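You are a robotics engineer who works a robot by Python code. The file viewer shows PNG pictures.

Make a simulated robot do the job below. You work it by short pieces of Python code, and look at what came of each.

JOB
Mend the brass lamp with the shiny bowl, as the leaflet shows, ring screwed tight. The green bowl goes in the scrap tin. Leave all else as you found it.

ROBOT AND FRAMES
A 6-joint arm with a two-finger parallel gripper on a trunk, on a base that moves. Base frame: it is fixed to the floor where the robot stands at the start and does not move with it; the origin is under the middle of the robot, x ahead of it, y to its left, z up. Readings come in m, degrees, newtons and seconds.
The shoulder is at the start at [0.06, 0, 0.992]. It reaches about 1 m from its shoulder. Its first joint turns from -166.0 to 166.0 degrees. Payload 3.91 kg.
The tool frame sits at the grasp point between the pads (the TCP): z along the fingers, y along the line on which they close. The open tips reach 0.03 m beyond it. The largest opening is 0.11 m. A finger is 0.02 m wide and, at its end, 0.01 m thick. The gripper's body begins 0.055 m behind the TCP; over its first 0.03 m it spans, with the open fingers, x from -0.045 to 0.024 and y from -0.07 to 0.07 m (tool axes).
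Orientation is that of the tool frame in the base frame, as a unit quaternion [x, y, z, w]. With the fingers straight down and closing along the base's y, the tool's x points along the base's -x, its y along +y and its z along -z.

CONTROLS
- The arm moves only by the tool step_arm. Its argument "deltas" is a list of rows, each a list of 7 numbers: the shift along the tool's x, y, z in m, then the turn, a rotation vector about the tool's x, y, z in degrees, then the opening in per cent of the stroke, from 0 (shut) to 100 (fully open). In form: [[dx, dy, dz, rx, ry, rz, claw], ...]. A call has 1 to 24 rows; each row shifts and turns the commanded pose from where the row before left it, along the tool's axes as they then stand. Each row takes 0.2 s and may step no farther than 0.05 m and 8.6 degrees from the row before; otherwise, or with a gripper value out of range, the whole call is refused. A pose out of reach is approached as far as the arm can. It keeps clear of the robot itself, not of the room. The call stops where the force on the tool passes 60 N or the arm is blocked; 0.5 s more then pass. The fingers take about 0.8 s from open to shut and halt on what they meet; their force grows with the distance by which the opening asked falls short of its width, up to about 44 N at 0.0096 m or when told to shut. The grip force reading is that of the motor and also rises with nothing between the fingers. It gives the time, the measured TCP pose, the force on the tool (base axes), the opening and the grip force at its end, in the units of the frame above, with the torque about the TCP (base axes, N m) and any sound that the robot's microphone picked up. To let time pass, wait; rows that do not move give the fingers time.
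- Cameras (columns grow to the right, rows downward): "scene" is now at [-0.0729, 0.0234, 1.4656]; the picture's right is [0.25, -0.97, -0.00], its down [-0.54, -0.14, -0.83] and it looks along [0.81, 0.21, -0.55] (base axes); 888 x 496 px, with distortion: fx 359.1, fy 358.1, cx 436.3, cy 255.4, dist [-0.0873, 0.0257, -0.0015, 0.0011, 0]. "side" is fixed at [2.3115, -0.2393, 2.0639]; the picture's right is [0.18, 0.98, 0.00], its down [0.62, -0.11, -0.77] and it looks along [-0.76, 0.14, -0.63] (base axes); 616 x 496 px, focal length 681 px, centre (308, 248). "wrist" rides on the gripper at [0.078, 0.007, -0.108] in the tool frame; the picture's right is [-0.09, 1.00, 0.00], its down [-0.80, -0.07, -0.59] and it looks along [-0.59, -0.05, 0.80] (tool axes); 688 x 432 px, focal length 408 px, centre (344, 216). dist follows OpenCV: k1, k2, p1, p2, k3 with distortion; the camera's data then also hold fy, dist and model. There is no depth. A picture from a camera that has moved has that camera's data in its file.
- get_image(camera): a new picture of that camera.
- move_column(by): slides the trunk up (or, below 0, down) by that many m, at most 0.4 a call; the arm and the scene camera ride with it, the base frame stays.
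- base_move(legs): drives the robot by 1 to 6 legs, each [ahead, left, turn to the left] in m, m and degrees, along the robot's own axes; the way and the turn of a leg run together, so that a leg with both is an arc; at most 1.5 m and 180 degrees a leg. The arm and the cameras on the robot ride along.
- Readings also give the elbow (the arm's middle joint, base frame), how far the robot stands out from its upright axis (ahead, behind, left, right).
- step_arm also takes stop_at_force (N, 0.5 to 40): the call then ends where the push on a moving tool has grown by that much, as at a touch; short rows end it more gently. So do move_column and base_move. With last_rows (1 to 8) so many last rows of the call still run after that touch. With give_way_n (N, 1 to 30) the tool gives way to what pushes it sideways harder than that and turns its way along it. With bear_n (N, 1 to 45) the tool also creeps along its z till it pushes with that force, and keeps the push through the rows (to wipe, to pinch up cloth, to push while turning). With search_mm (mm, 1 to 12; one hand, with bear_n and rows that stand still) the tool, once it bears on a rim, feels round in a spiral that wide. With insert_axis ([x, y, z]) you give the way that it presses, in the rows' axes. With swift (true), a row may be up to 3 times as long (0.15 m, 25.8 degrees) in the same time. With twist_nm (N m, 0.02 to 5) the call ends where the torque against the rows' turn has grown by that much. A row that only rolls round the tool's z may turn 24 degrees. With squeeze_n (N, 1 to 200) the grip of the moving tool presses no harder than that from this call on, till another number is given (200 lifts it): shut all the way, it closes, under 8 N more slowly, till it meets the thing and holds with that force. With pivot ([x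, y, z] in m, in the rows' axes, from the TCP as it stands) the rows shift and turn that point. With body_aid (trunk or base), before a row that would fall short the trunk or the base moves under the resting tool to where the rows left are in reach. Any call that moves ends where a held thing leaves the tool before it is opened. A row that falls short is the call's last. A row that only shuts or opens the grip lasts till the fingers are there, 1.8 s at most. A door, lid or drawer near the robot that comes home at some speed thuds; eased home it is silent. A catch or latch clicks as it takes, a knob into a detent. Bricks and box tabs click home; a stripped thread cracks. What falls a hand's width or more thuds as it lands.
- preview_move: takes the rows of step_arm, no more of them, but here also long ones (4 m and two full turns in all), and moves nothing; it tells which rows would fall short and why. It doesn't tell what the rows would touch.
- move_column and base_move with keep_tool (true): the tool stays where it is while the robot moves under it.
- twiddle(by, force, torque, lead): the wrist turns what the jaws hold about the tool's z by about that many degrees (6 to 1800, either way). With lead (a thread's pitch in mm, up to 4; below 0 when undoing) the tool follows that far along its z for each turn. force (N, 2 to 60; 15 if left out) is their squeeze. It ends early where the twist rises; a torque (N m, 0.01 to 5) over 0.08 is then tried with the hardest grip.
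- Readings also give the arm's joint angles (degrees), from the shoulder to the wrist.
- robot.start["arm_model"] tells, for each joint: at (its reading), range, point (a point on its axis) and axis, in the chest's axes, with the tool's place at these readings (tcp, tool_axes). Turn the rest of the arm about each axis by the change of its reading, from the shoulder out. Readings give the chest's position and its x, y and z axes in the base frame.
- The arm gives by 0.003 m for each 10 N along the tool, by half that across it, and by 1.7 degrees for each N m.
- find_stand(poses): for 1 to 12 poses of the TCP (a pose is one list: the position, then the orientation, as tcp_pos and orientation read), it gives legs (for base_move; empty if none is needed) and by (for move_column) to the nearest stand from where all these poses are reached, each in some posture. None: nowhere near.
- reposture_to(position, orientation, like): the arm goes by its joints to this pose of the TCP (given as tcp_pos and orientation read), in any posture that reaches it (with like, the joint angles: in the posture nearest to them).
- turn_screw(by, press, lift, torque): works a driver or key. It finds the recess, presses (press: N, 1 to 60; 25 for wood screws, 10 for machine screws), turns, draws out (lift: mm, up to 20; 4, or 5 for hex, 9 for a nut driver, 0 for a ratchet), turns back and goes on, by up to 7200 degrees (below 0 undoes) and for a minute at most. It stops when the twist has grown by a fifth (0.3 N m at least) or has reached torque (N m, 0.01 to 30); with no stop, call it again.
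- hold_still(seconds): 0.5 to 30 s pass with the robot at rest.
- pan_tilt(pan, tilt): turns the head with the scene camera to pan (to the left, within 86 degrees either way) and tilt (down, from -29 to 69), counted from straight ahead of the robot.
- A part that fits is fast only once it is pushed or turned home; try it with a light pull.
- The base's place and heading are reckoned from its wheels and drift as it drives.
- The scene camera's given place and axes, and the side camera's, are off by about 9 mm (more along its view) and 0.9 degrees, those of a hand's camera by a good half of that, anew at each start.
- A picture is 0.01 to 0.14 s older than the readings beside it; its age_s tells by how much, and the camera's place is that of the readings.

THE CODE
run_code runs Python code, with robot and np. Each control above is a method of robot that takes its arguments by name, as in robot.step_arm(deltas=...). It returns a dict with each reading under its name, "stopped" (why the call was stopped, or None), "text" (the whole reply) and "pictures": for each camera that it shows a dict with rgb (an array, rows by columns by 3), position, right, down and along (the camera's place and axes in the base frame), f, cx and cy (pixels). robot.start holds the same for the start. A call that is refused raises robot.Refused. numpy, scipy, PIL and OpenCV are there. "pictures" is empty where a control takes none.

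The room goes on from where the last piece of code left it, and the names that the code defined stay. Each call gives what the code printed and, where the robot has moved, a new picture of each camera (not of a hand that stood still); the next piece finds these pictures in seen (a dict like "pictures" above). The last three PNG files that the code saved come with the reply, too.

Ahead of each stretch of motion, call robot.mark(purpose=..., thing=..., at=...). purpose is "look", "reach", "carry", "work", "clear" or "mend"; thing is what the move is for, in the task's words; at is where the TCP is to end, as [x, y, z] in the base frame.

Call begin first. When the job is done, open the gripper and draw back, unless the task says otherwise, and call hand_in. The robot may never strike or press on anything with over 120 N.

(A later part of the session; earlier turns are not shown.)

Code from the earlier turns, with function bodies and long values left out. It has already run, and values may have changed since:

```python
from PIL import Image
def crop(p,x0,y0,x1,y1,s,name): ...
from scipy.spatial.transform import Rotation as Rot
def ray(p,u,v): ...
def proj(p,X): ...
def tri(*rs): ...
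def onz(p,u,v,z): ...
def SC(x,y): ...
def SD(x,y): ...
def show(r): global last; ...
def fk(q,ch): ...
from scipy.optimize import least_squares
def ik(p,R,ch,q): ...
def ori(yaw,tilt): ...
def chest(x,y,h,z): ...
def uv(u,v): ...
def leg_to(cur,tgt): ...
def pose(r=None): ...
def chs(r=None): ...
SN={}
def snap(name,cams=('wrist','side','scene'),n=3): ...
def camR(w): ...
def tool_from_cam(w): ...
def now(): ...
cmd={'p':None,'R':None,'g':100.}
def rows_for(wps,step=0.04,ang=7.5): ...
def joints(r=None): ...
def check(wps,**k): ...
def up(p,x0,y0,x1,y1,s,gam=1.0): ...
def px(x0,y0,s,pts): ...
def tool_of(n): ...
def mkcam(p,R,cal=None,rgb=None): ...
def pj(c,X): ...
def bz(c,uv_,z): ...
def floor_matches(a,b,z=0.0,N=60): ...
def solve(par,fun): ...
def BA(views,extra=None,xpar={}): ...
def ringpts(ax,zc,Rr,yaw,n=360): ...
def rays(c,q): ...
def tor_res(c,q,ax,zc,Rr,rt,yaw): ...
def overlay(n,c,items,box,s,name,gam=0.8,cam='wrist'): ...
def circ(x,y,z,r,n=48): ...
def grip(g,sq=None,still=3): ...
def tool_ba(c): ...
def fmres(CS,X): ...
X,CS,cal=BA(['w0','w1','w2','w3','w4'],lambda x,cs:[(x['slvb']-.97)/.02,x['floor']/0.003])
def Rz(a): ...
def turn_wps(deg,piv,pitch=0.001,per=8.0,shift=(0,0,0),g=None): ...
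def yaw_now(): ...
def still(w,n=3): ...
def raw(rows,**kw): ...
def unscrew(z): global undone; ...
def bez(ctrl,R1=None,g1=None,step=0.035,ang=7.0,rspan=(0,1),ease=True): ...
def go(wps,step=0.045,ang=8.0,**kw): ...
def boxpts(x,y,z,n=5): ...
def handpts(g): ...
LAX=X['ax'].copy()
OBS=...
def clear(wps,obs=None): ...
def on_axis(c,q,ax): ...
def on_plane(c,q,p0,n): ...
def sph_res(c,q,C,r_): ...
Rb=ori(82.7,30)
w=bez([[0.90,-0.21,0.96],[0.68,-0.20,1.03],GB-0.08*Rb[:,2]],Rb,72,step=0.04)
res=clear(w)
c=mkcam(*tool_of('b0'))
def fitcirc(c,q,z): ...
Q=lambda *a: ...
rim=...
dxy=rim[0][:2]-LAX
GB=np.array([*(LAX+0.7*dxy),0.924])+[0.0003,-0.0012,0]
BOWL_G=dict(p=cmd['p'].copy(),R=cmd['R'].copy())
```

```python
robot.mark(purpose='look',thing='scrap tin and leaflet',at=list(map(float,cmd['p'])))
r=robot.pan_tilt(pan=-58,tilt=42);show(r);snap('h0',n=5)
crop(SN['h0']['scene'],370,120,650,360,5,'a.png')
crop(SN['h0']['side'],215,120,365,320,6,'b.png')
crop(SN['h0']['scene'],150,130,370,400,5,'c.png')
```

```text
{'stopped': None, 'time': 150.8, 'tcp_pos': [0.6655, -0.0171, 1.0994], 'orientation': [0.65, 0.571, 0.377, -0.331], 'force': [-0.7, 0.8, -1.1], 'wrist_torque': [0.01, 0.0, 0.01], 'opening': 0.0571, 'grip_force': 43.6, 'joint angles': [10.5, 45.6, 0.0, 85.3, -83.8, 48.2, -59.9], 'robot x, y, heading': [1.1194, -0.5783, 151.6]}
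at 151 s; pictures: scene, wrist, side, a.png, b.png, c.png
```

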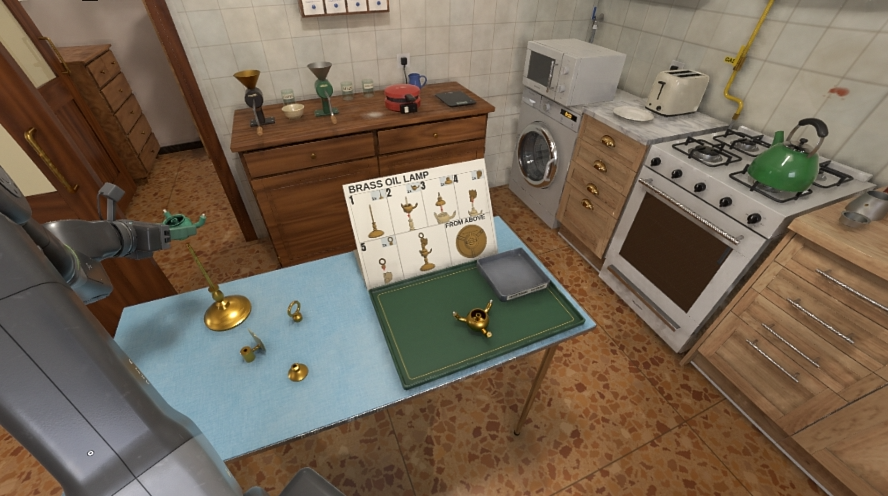

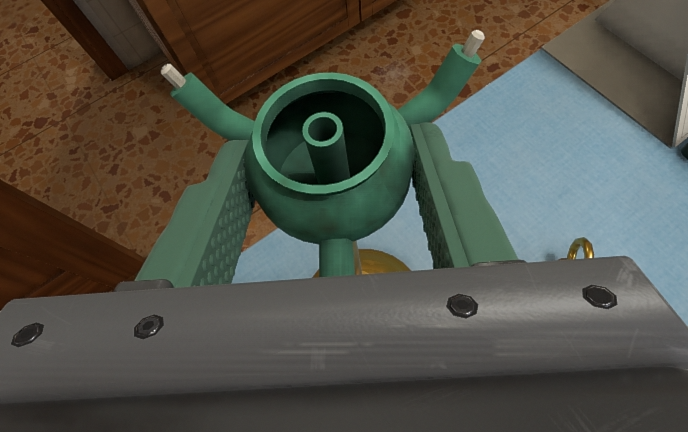

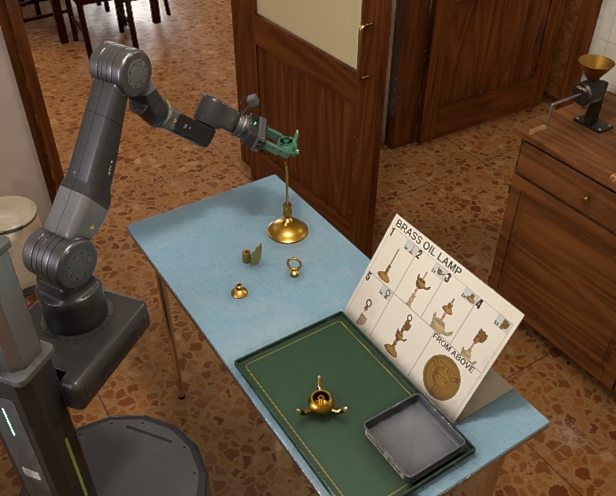

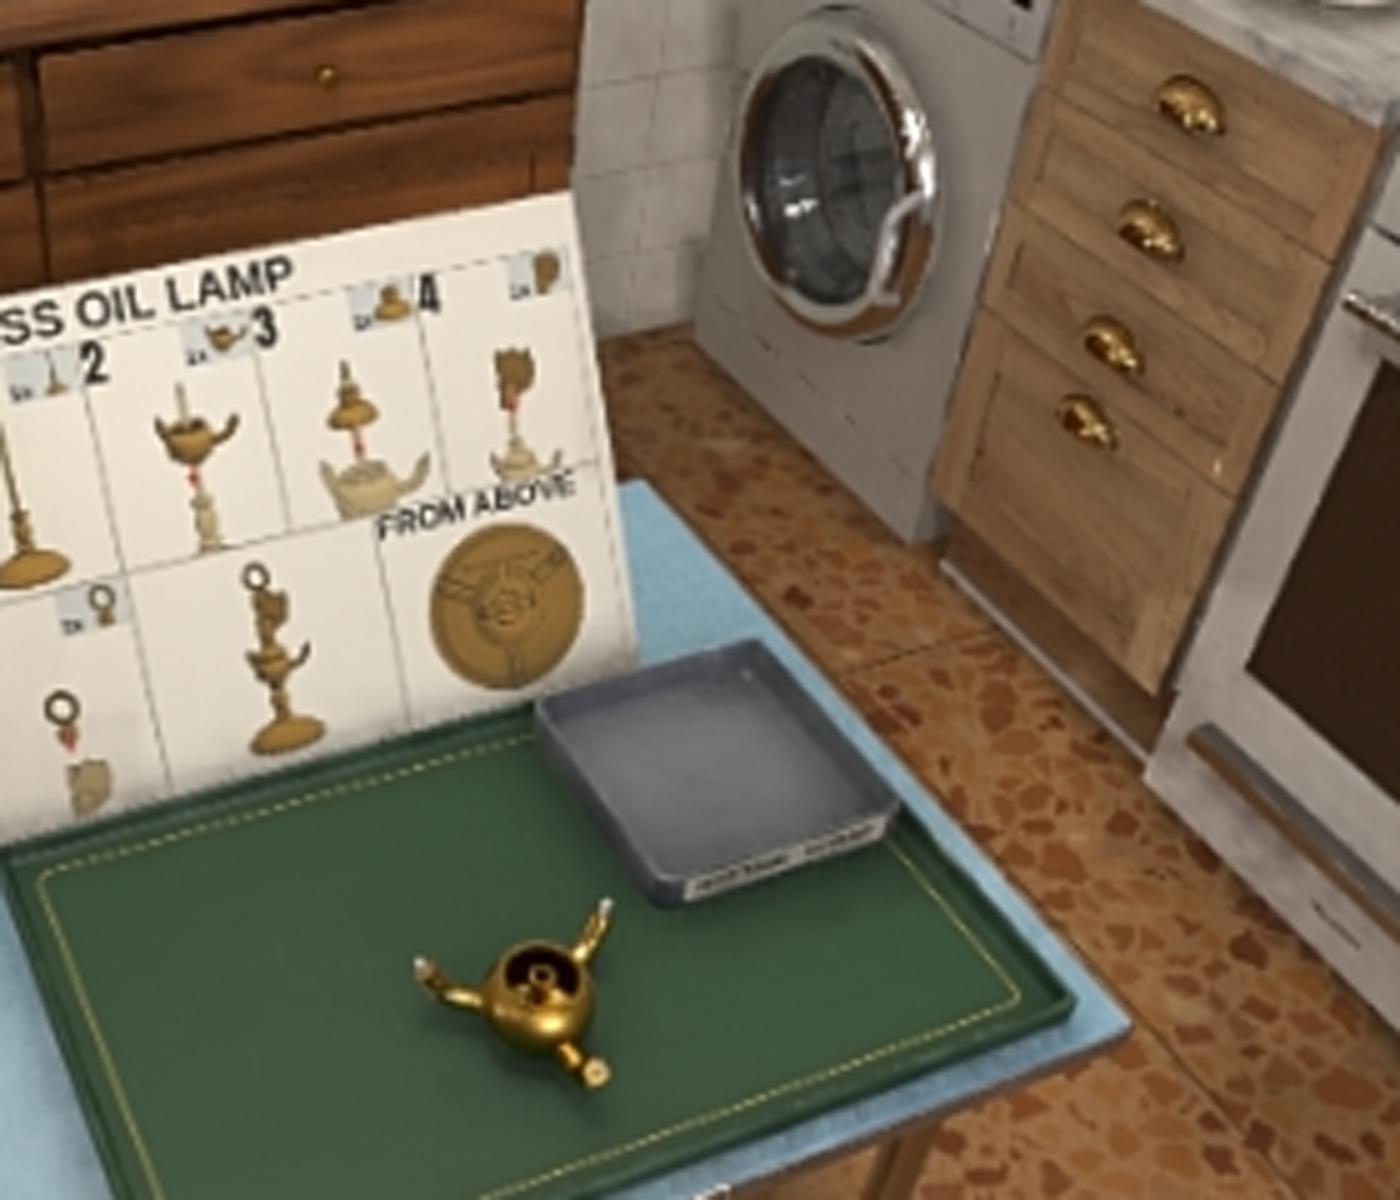

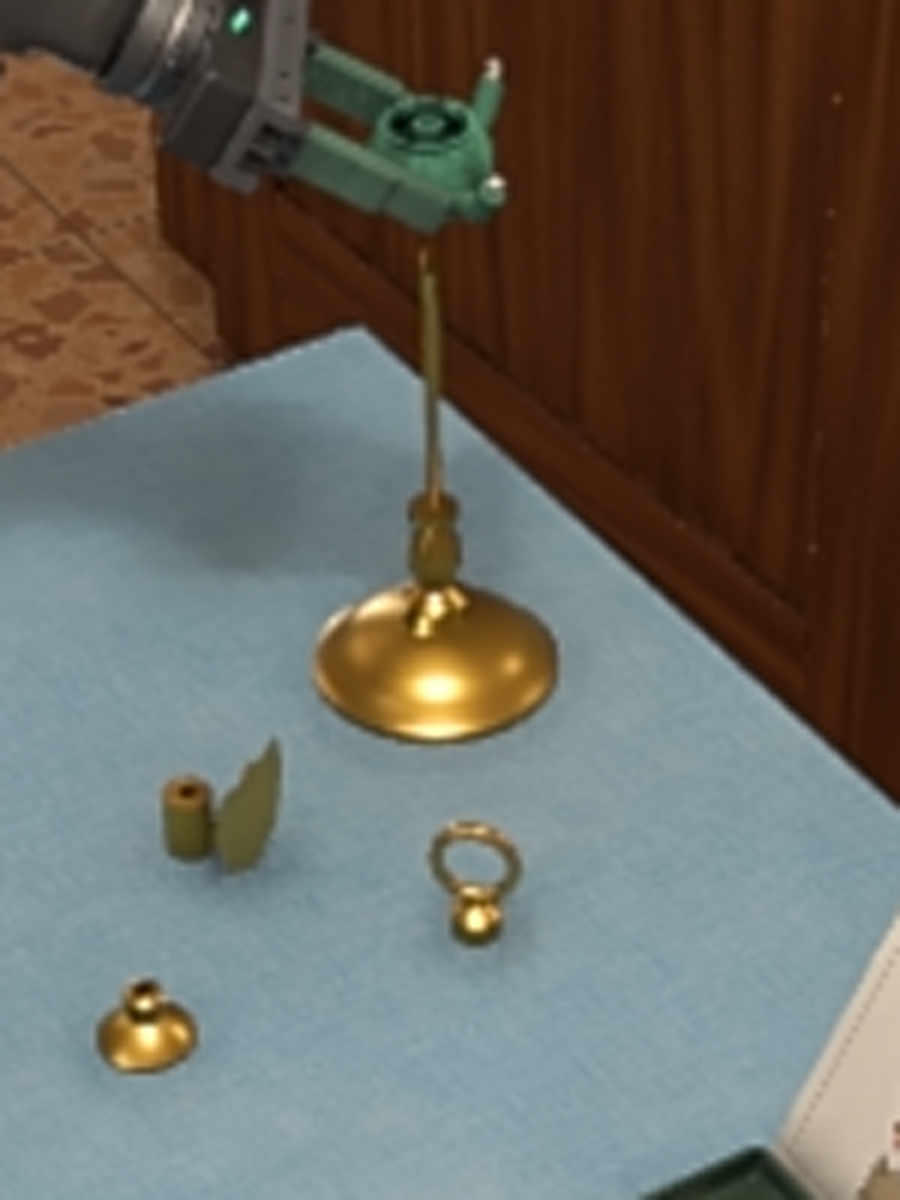

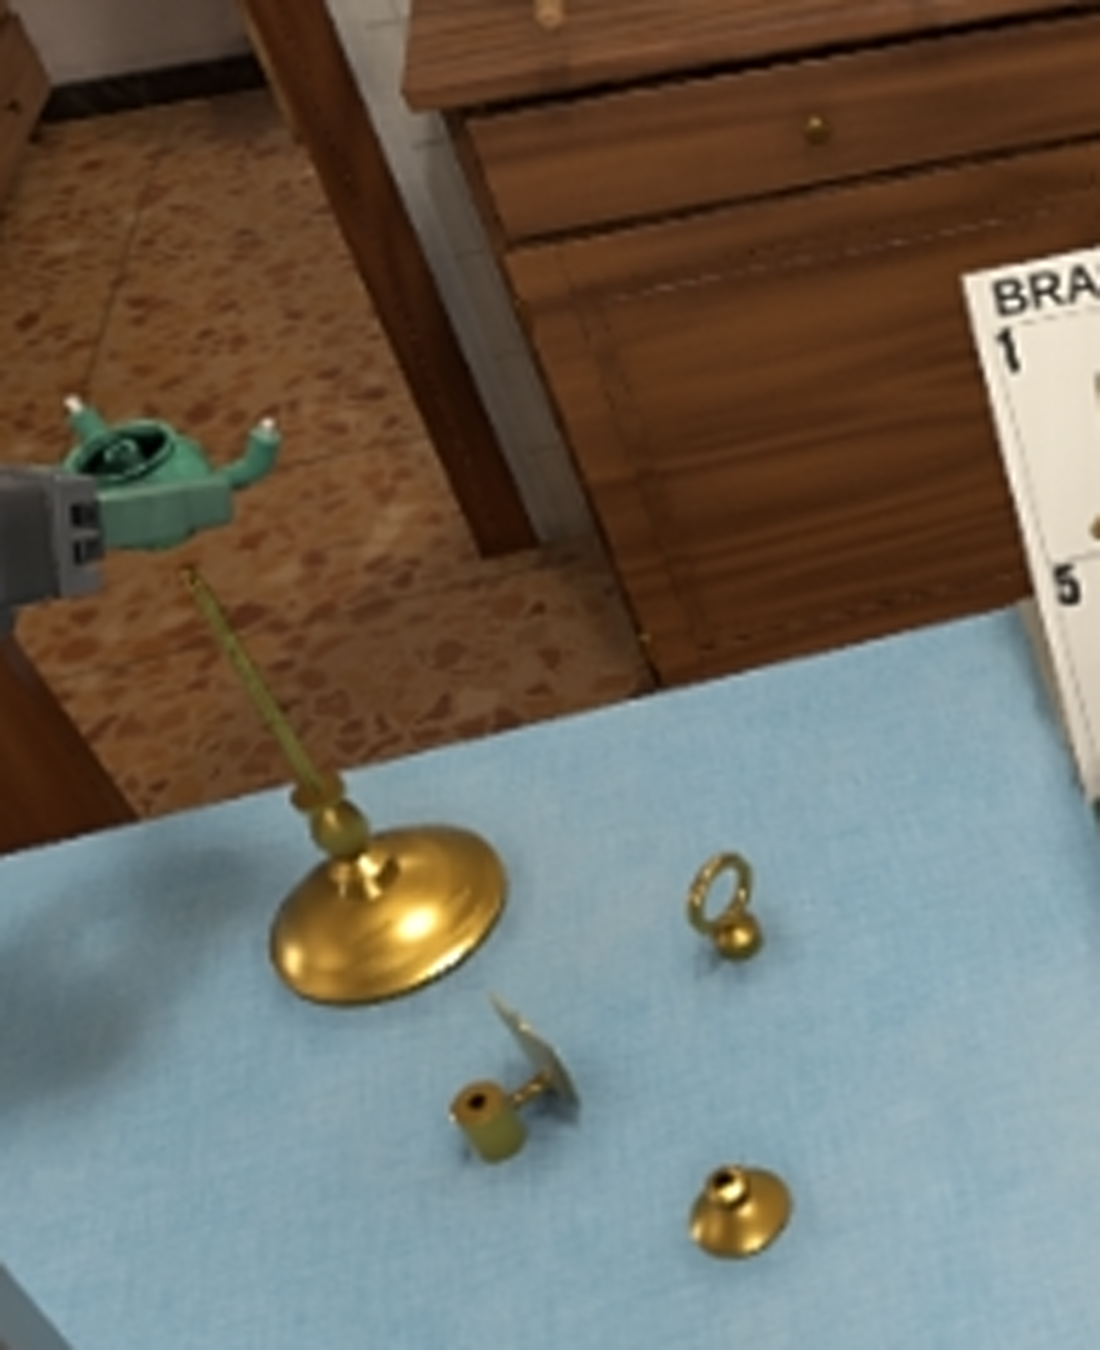

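```python
A_=lambda x,y:px(370,120,5,(x,y))[0];B_=lambda x,y:px(215,120,6,(x,y))[0];C_=lambda x,y:px(150,130,5,(x,y))[0];D_=lambda x,y:px(230,300,4,(x,y))[0]
slvP=bz(mkcam(*tool_of('s6')),px(10,0,3,(950,501)),0.835)[0][0];lidP=bz(mkcam(*tool_of('l6')),px(140,110,4,(765,239)),0.830)[0][0];print(slvP,lidP)
dz=1.0995-0.9325
KN=[(slvP,C_(478,1102),B_(187,790)),(lidP,C_(723,1181),B_(143,989)),([.870,-.002,.842],C_(720,893),B_(476,860)),([*LAX,0.804],C_(389,913),B_(437,660)),
(X['wk1']+[0,0,dz],C_(267,425),B_(494,182)),([.6195,.037,.946+dz],C_(72,403),B_(494,64)),([*LAX,.945+dz],C_(120,450),B_(429,123)),([*LAX,1.047],C_(188,570),B_(427,245))]
UN={'sh':(A_(541,974),D_(364,388)),'sa':(A_(421,964),D_(357,306)),'sb':(A_(606,904),D_(464,431)),'sc':(A_(597,1074),D_(272,441)),
't1':(A_(657,882),D_(536,497)),'t2':(A_(535,703),D_(752,375)),'t3':(A_(757,641),D_(942,570)),'t4':(A_(903,805),D_(708,707)),
'lf1':(C_(963,275),px(335,200,5,(307,68))[0]),'lf2':(A_(572,192),px(335,200,5,(948,575))[0]),'tc':(A_(645,478),np.array([549.,421])),'tray1':(np.array([404.5,387.5]),D_(20,246)),'gl':(A_(38,876),D_(440,83))}
def adj(p,x):
    q={k:v for k,v in p.items()};Rr=Rot.from_rotvec(x[3:]).as_matrix();q['position']=p['position']+x[:3]
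    for k in('right','down','along'): q[k]=Rr@p[k]
    return q
sc1,sd1=SN['h0']['scene'],SN['h0']['side']
def f(x):
    a,b=adj(sc1,x['a']),adj(sd1,x['b']);o=[x['a']/np.r_[[.01]*3,[.016]*3],x['b']/np.r_[.04,.04,.012,.016,.016,.03]]
    for Pn,ua,ub in KN: o+=[(proj(a,Pn)-ua)/.6,(proj(b,Pn)-ub)/.6]
    for k,(ua,ub) in UN.items(): o+=[(proj(a,x[k])-ua)/.6,(proj(b,x[k])-ub)/.6]
    o+=[[(x['tc'][2]-.801)/.001]]
    return o
par={'a':np.zeros(6),'b':np.zeros(6)};par.update({k:tri(ray(sc1,*a),ray(sd1,*b))[0] for k,(a,b) in UN.items()})
Y,sg=solve(par,f)
for k in Y: print(k,Y[k],sg[k])
SCN,SID=adj(sc1,Y['a']),adj(sd1,Y['b'])
for k in('sa','sb','sc'): d=Y[k]-Y['sh'];print(np.degrees(np.arctan2(d[1],d[0])),np.linalg.norm(d[:2]))
TIN=np.mean([Y['t%d'%i] for i in range(1,5)],0);print(TIN)
print('seat',tri(ray(SCN,*C_(317,790)),ray(SID,*B_(433,506))))
```

```text
[ 0.791  -0.1309  0.835 ] [ 0.9225 -0.1593  0.83  ]
rms 0.3996893545259326 97
a [ 0.001  -0.0081  0.0004  0.0059 -0.0035 -0.0087] [0.0041 0.0042 0.0046 0.005  0.0041 0.004 ]
b [-0.0253  0.0742 -0.0034  0.0061 -0.0017  0.0431] [0.0072 0.011  0.0072 0.0044 0.0045 0.0048]
sh [ 1.3404 -0.0001  0.8528] [0.002  0.003  0.0036]
sa [1.2808 0.0048 0.8507] [0.002  0.0028 0.0034]
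sb [1.3753 0.0498 0.8511] [0.0021 0.0031 0.0035]
sc [ 1.3657 -0.0548  0.8475] [0.002  0.003  0.0038]
t1 [1.4074 0.0849 0.8298] [0.0022 0.0033 0.0035]
t2 [1.3448 0.2214 0.8332] [0.0024 0.0032 0.0032]
t3 [1.484  0.2875 0.8332] [0.0027 0.0037 0.0033]
t4 [1.5488 0.1441 0.8369] [0.0026 0.0038 0.0036]
lf1 [0.9747 0.2392 1.0665] [0.0025 0.0027 0.0024]
lf2 [1.3536 0.4194 1.0655] [0.0028 0.0038 0.0027]
tc [1.4343 0.5031 0.801 ] [0.0029 0.0032 0.001 ]
tray1 [ 1.1774 -0.1842  0.8127] [0.002  0.0022 0.0038]
gl [1.0673 0.0916 0.8053] [0.0022 0.0023 0.003 ]
175.30970468933637 0.05983312946894253
54.96588025505602 0.06082318796417249
-65.16065718816218 0.06029095219504035
[1.4462 0.1845 0.8333]
seat (array([0.6688, 0.0008, 0.9002]), [0.0007584381073614103, 0.0007584381073613263])
at 151 s; pictures: none, as the robot has not moved
```

```python
LF0=np.array([1.039,0.109,0.801]);e1=Y['lf2']-Y['lf1'];L1=np.linalg.norm(e1);e1/=L1;e2=Y['lf1']-LF0;e2-=e1*(e2@e1);L2=np.linalg.norm(e2);e2/=L2;e3=np.cross(e1,e2)
tc=[Y['t%d'%i] for i in (1,2,3,4,1)];RIM=np.vstack([np.linspace(a,b,40) for a,b in zip(tc[:-1],tc[1:])])
BOWLP=(np.vstack([circ(*LAX,0.9,.013,12),circ(*LAX,.92,.03,12)]+[np.r_[LAX+r_*np.array([np.cos(a),np.sin(a)]),z] for a in np.radians([22.7,142.7,262.7]) for r_,z in[(.045,.91),(.058,.925),(.064,.945)]])-BOWL_G['p'])@Rb
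from scipy.spatial import cKDTree
def clear2(wps,held=None):
    rows,_,tr=rows_for(wps,0.01,3);a=b=9
    for row,(p,R) in zip(rows,tr):
        H=handpts(row[6]);H=H if held is None else np.vstack([H,held]);Qp=H@R.T+p;d=Qp-LF0
        s,t,n=d@e1,d@e2,d@e3;a=min(a,np.sqrt((s-np.clip(s,0,L1))**2+(t-np.clip(t,0,L2))**2+n**2).min());b=min(b,cKDTree(RIM).query(Qp)[0].min())
    print('leaflet',round(a,3),'tin rim',round(b,3));return a,b
del OBS['bowl'];OBS['shiny']=(*Y['sh'][:2],.064,.855)
Rt=ori(21,40);PT_=np.array([*TIN[:2],0.831])-0.02*Rt[:,2]
robot.mark(purpose='carry',thing='green bowl',at=list(map(float,PT_)))
w=bez([[0.90,-0.06,1.14],[1.28,-0.02,1.10],PT_+[0,0,0.16],PT_+[0,0,0.05]],Rt,step=0.04);check(w);res=clear(w+[(PT_,None,None)]);a,b=clear2(w+[(PT_,None,None)],BOWLP)
assert a>0.03 and res['shiny']>0.015
go(w);snap('t0')
c=mkcam(*tool_of('t0'));overlay('t0',c,[RIM],(0,0,688,300),2,'a.png')
```

```text
30 rows; min [  11.   30.   50. -101.   31.  -77.    0.] max [ 78.  77. 111. -69.  48. -47.   0.] maxstep [5. 4. 5. 4. 2. 4. 0.]
{'foot': 0.249, 'rod': 0.029, 'ring': 0.223, 'shieldP': 0.228, 'lidP': 0.273, 'shiny': 0.018, 'table': 0.016}
leaflet 0.048 tin rim 0.013
{'stopped': None, 'time': 158.6, 'tcp_pos': [1.4327, 0.1809, 0.8925], 'orientation': [0.891, 0.166, 0.415, -0.079], 'force': [0.1, -0.2, -2.6], 'wrist_torque': [-0.01, 0.04, 0.0], 'opening': 0.0571, 'grip_force': 44.2, 'joint angles': [77.7, 77.1, 0.0, 50.3, -69.7, 40.7, -75.7], 'robot x, y, heading': [1.1194, -0.5783, 151.6]}
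joints allow a turn about the tool's z of [250.0, -90.0]
  tcp [1.4332 0.1802 0.8924] err mm [ 1.26  1.2  -1.47] deg [0.02 0.14 0.16]
at 159 s; pictures: scene, wrist, side, a.png
```

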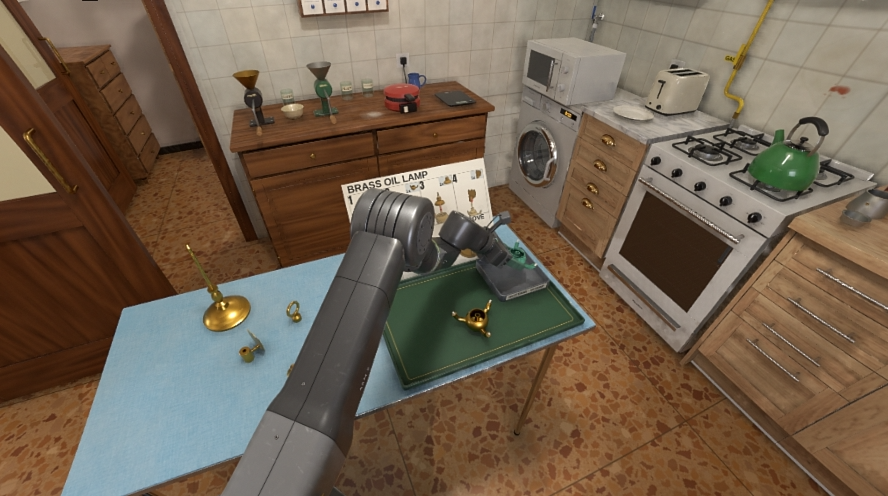

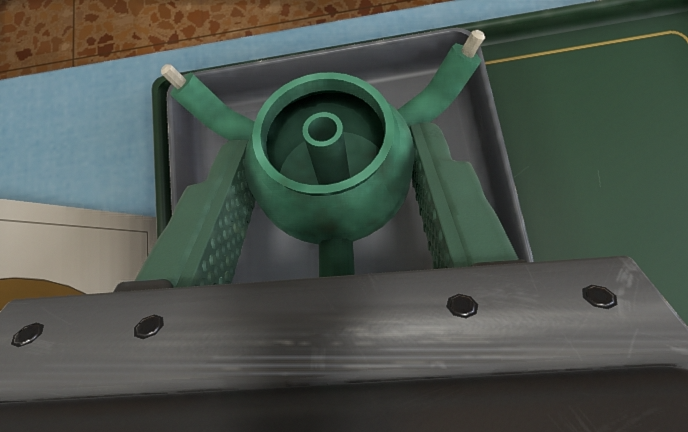

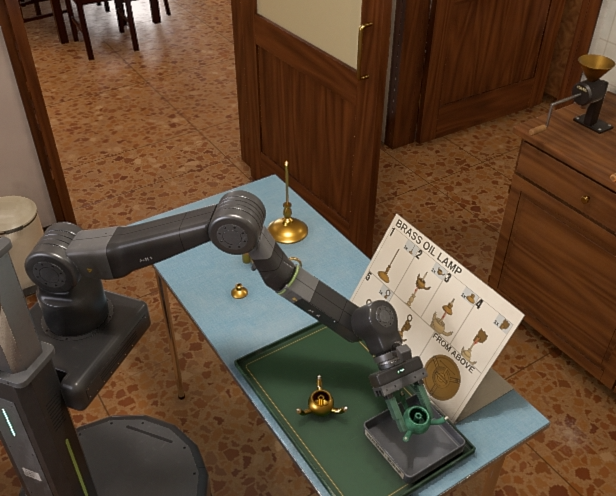

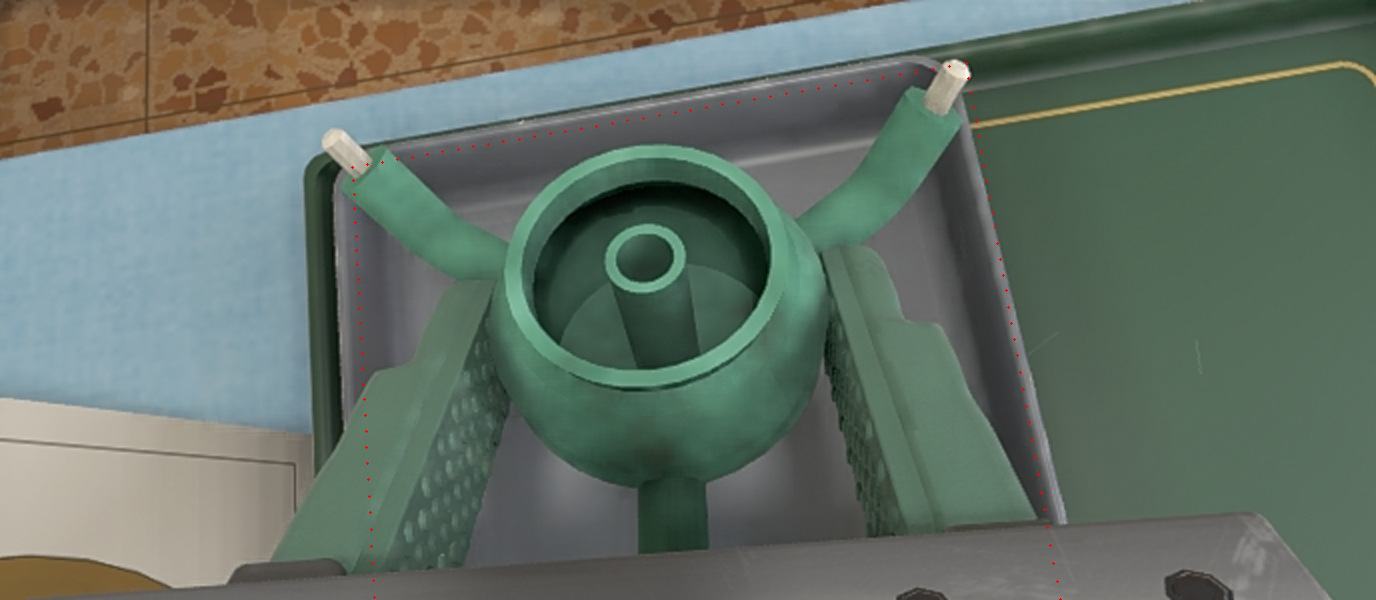

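```python
go([(PT_+[0,0,0.014],None,None)],step=0.015)
r=go([(PT_+[0,0,-0.008],None,None)],step=0.002,stop_at_force=3);snap('t1')
crop(SN['t1']['side'],290,300,490,496,5,'a.png')
```

```text
{'stopped': None, 'time': 159.5, 'tcp_pos': [1.4339, 0.1809, 0.8559], 'orientation': [0.89, 0.166, 0.417, -0.078], 'force': [0.5, 0.4, -2.4], 'wrist_torque': [0.0, 0.0, 0.01], 'opening': 0.0571, 'grip_force': 43.6, 'joint angles': [77.9, 80.7, 0.0, 49.0, -72.3, 39.8, -72.4], 'robot x, y, heading': [1.1194, -0.5783, 151.6]}
joints allow a turn about the tool's z of [240.0, -100.0]
  tcp [1.4335 0.1801 0.8559] err mm [ 1.61  1.14 -1.92] deg [0.22 0.05 0.17]
{'stopped': "stopped in row 7: the force on the tool changed by as much as was asked; the commanded pose now lies on the row's line, as far along as the tool got", 'time': 161.4, 'tcp_pos': [1.4333, 0.1806, 0.8475], 'orientation': [0.89, 0.166, 0.417, -0.078], 'force': [0.2, 0.1, 0.2], 'wrist_torque': [0.01, -0.02, 0.0], 'opening': 0.0571, 'grip_force': 43.8, 'joint angles': [77.9, 81.6, 0.0, 48.4, -72.9, 39.7, -71.8], 'robot x, y, heading': [1.1194, -0.5783, 151.6]}
joints allow a turn about the tool's z of [240.0, -100.0]
stopped in row 7 the force on the tool changed by as much as was asked; the commanded pose now lies on the row's line, as far along as the tool got
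  tcp [1.4331 0.1804 0.8476] err mm [1.22 1.45 0.  ] deg [0.01 0.03 0.2 ]
at 161 s; pictures: scene, wrist, side, a.png
```

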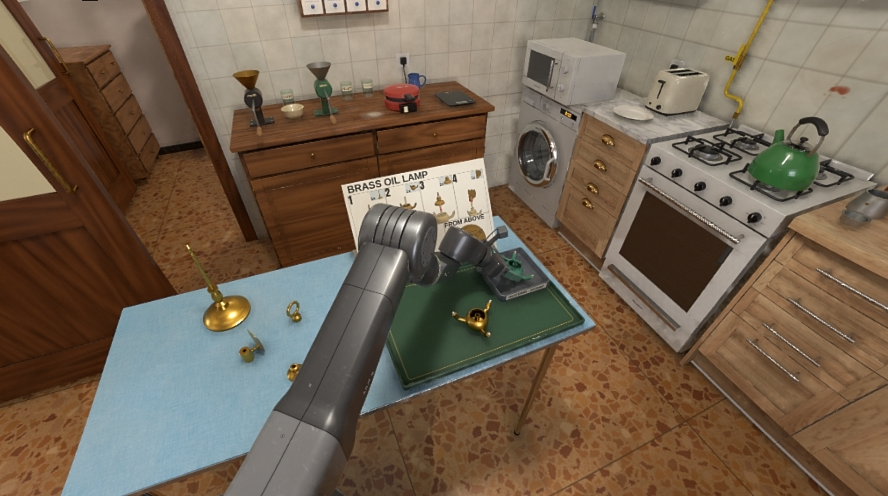

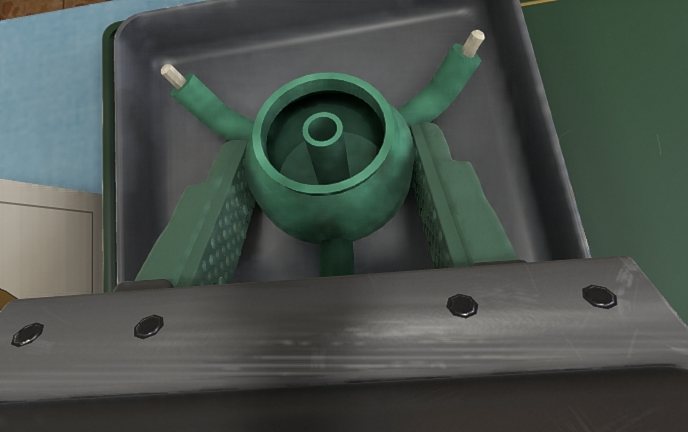

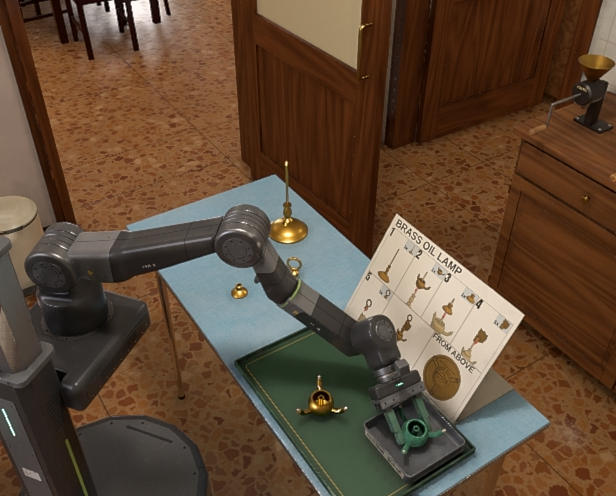

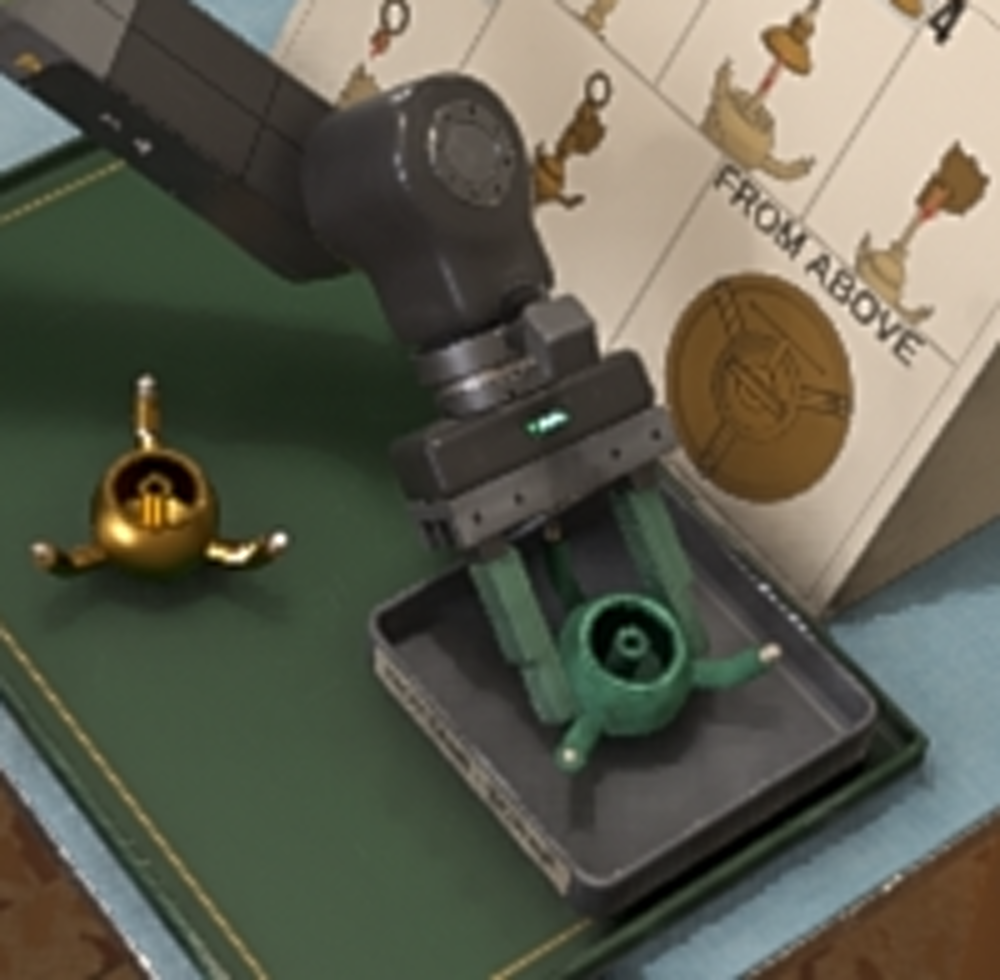

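```python
robot.mark(purpose='clear',thing='green bowl',at=list(map(float,cmd['p']-0.035*Rt[:,2]+[0,0,0.02])))
grip(66,still=1);snap('t2')
go([(cmd['p']-0.035*Rt[:,2]+[0,0,0.02],None,72)],step=0.03);snap('t3')
OBS['green']=(*TIN[:2],.066,.858)
Rn=ori(-5,30);GN=np.array([*Y['sh'][:2],0.829])
robot.mark(purpose='reach',thing='shiny bowl',at=list(map(float,GN-0.02*Rn[:,2])))
w=bez([[1.35,0.14,0.95],[1.24,0.02,0.94],GN-0.085*Rn[:,2]+[0,0,0.005]],Rn,74,step=0.04);check(w);res=clear(w);a,b=clear2(w)
clear(w,{'spout':(*Y['sa'][:2],.008,.853),'spoutb':(*Y['sb'][:2],.008,.853),'belly':(*Y['sh'][:2],.03,.853)})
Image.fromarray(np.vstack([SN[n]['wrist']['rgb'][:300] for n in ['t2','t3']])).save('a.png')
```

```text
{'stopped': None, 'time': 162.2, 'tcp_pos': [1.4332, 0.1806, 0.8477], 'orientation': [0.89, 0.166, 0.417, -0.079], 'force': [0.6, 0.1, -0.1], 'wrist_torque': [0.01, 0.02, 0.0], 'opening': 0.0724, 'grip_force': 0.3, 'joint angles': [77.9, 81.6, 0.0, 48.4, -72.7, 39.7, -71.9], 'robot x, y, heading': [1.1194, -0.5783, 151.6]}
mean force [0.44, -0.16, 0.33]
joints allow a turn about the tool's z of [240.0, -100.0]
{'stopped': None, 'time': 163.4, 'tcp_pos': [1.407, 0.1711, 0.891], 'orientation': [0.891, 0.166, 0.416, -0.077], 'force': [0.3, -0.7, 0.1], 'wrist_torque': [-0.01, 0.0, 0.02], 'opening': 0.0793, 'grip_force': 0.0, 'joint angles': [76.1, 75.4, 0.0, 55.1, -72.6, 40.9, -70.6], 'robot x, y, heading': [1.1194, -0.5783, 151.6]}
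joints allow a turn about the tool's z of [240.0, -100.0]
  tcp [1.4069 0.1707 0.89  ] err mm [-0.01  1.31 -0.06] deg [-0.11  0.01  0.15]
9 rows; min [ 61.  65.  57. -74.  43. -68.   0.] max [ 75.  74.  83. -70.  66. -31.   0.] maxstep [3. 2. 5. 1. 4. 6. 0.]
{'foot': 0.29, 'rod': 0.313, 'ring': 0.134, 'shieldP': 0.186, 'lidP': 0.165, 'shiny': 0.001, 'green': 0.01, 'table': 0.052}
leaflet 0.07 tin rim 0.043
{'spout': 0.03, 'spoutb': 0.049, 'belly': 0.033, 'table': 0.052}
at 163 s; pictures: scene, wrist, side, a.png
```

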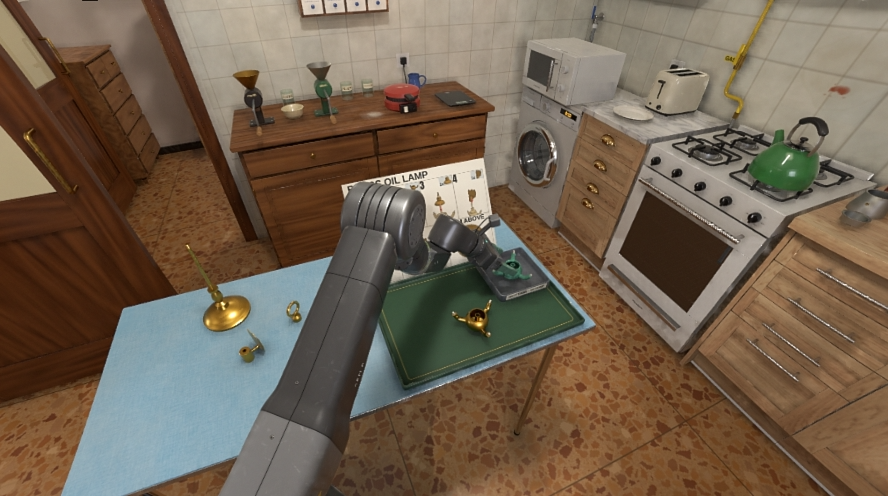

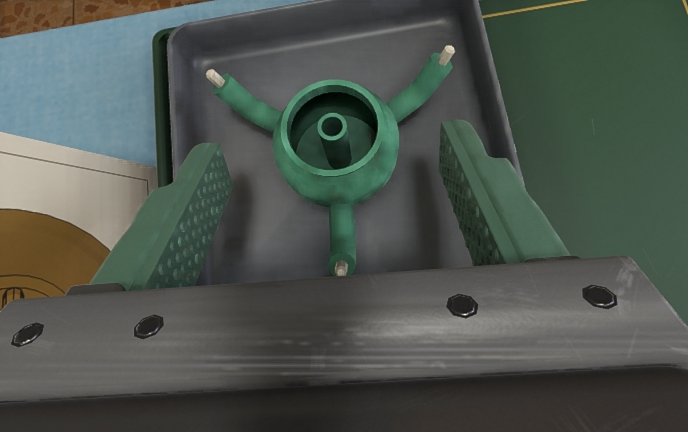

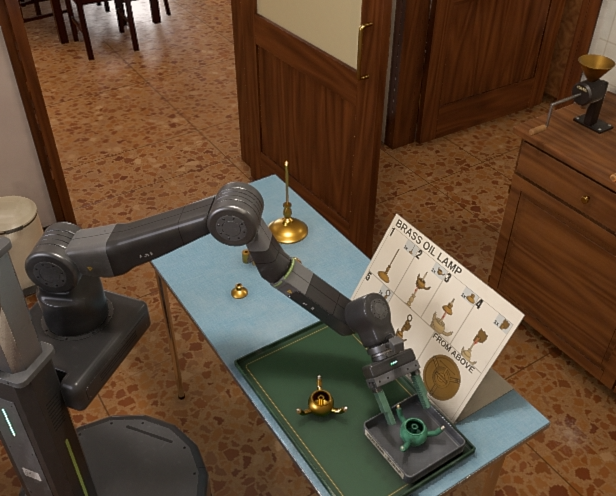

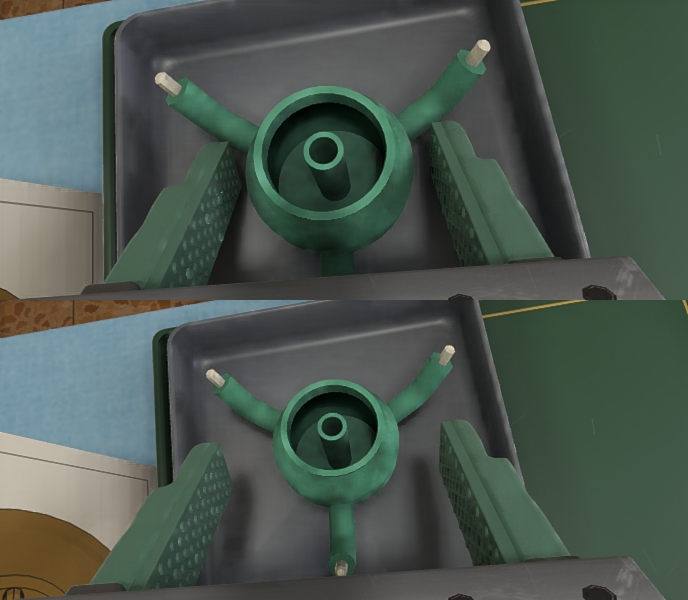

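```python
go(w);snap('n0')
c=mkcam(*tool_of('n0'));overlay('n0',c,[circ(*Y['sh'],.0218)],(190,0,480,240),4,'a.png')
crop(SN['b0']['wrist'],190,0,480,240,4,'b.png')
crop(SN['b3']['wrist'],150,10,500,260,4,'c.png')
```

```text
{'stopped': None, 'time': 165.6, 'tcp_pos': [1.2677, 0.0072, 0.8774], 'orientation': [0.864, -0.038, 0.502, 0.022], 'force': [0.5, 0.4, -0.2], 'wrist_torque': [0.01, -0.03, -0.04], 'opening': 0.0793, 'grip_force': 0.2, 'joint angles': [61.5, 69.3, 0.0, 81.9, -70.4, 66.6, -31.3], 'robot x, y, heading': [1.1194, -0.5783, 151.6]}
joints allow a turn about the tool's z of [200.0, -140.0]
  tcp [1.2675 0.0076 0.8771] err mm [0.43 1.23 0.6 ] deg [ 0.05 -0.14  0.07]
at 166 s; pictures: scene, wrist, side, a.png, b.png, c.png
```

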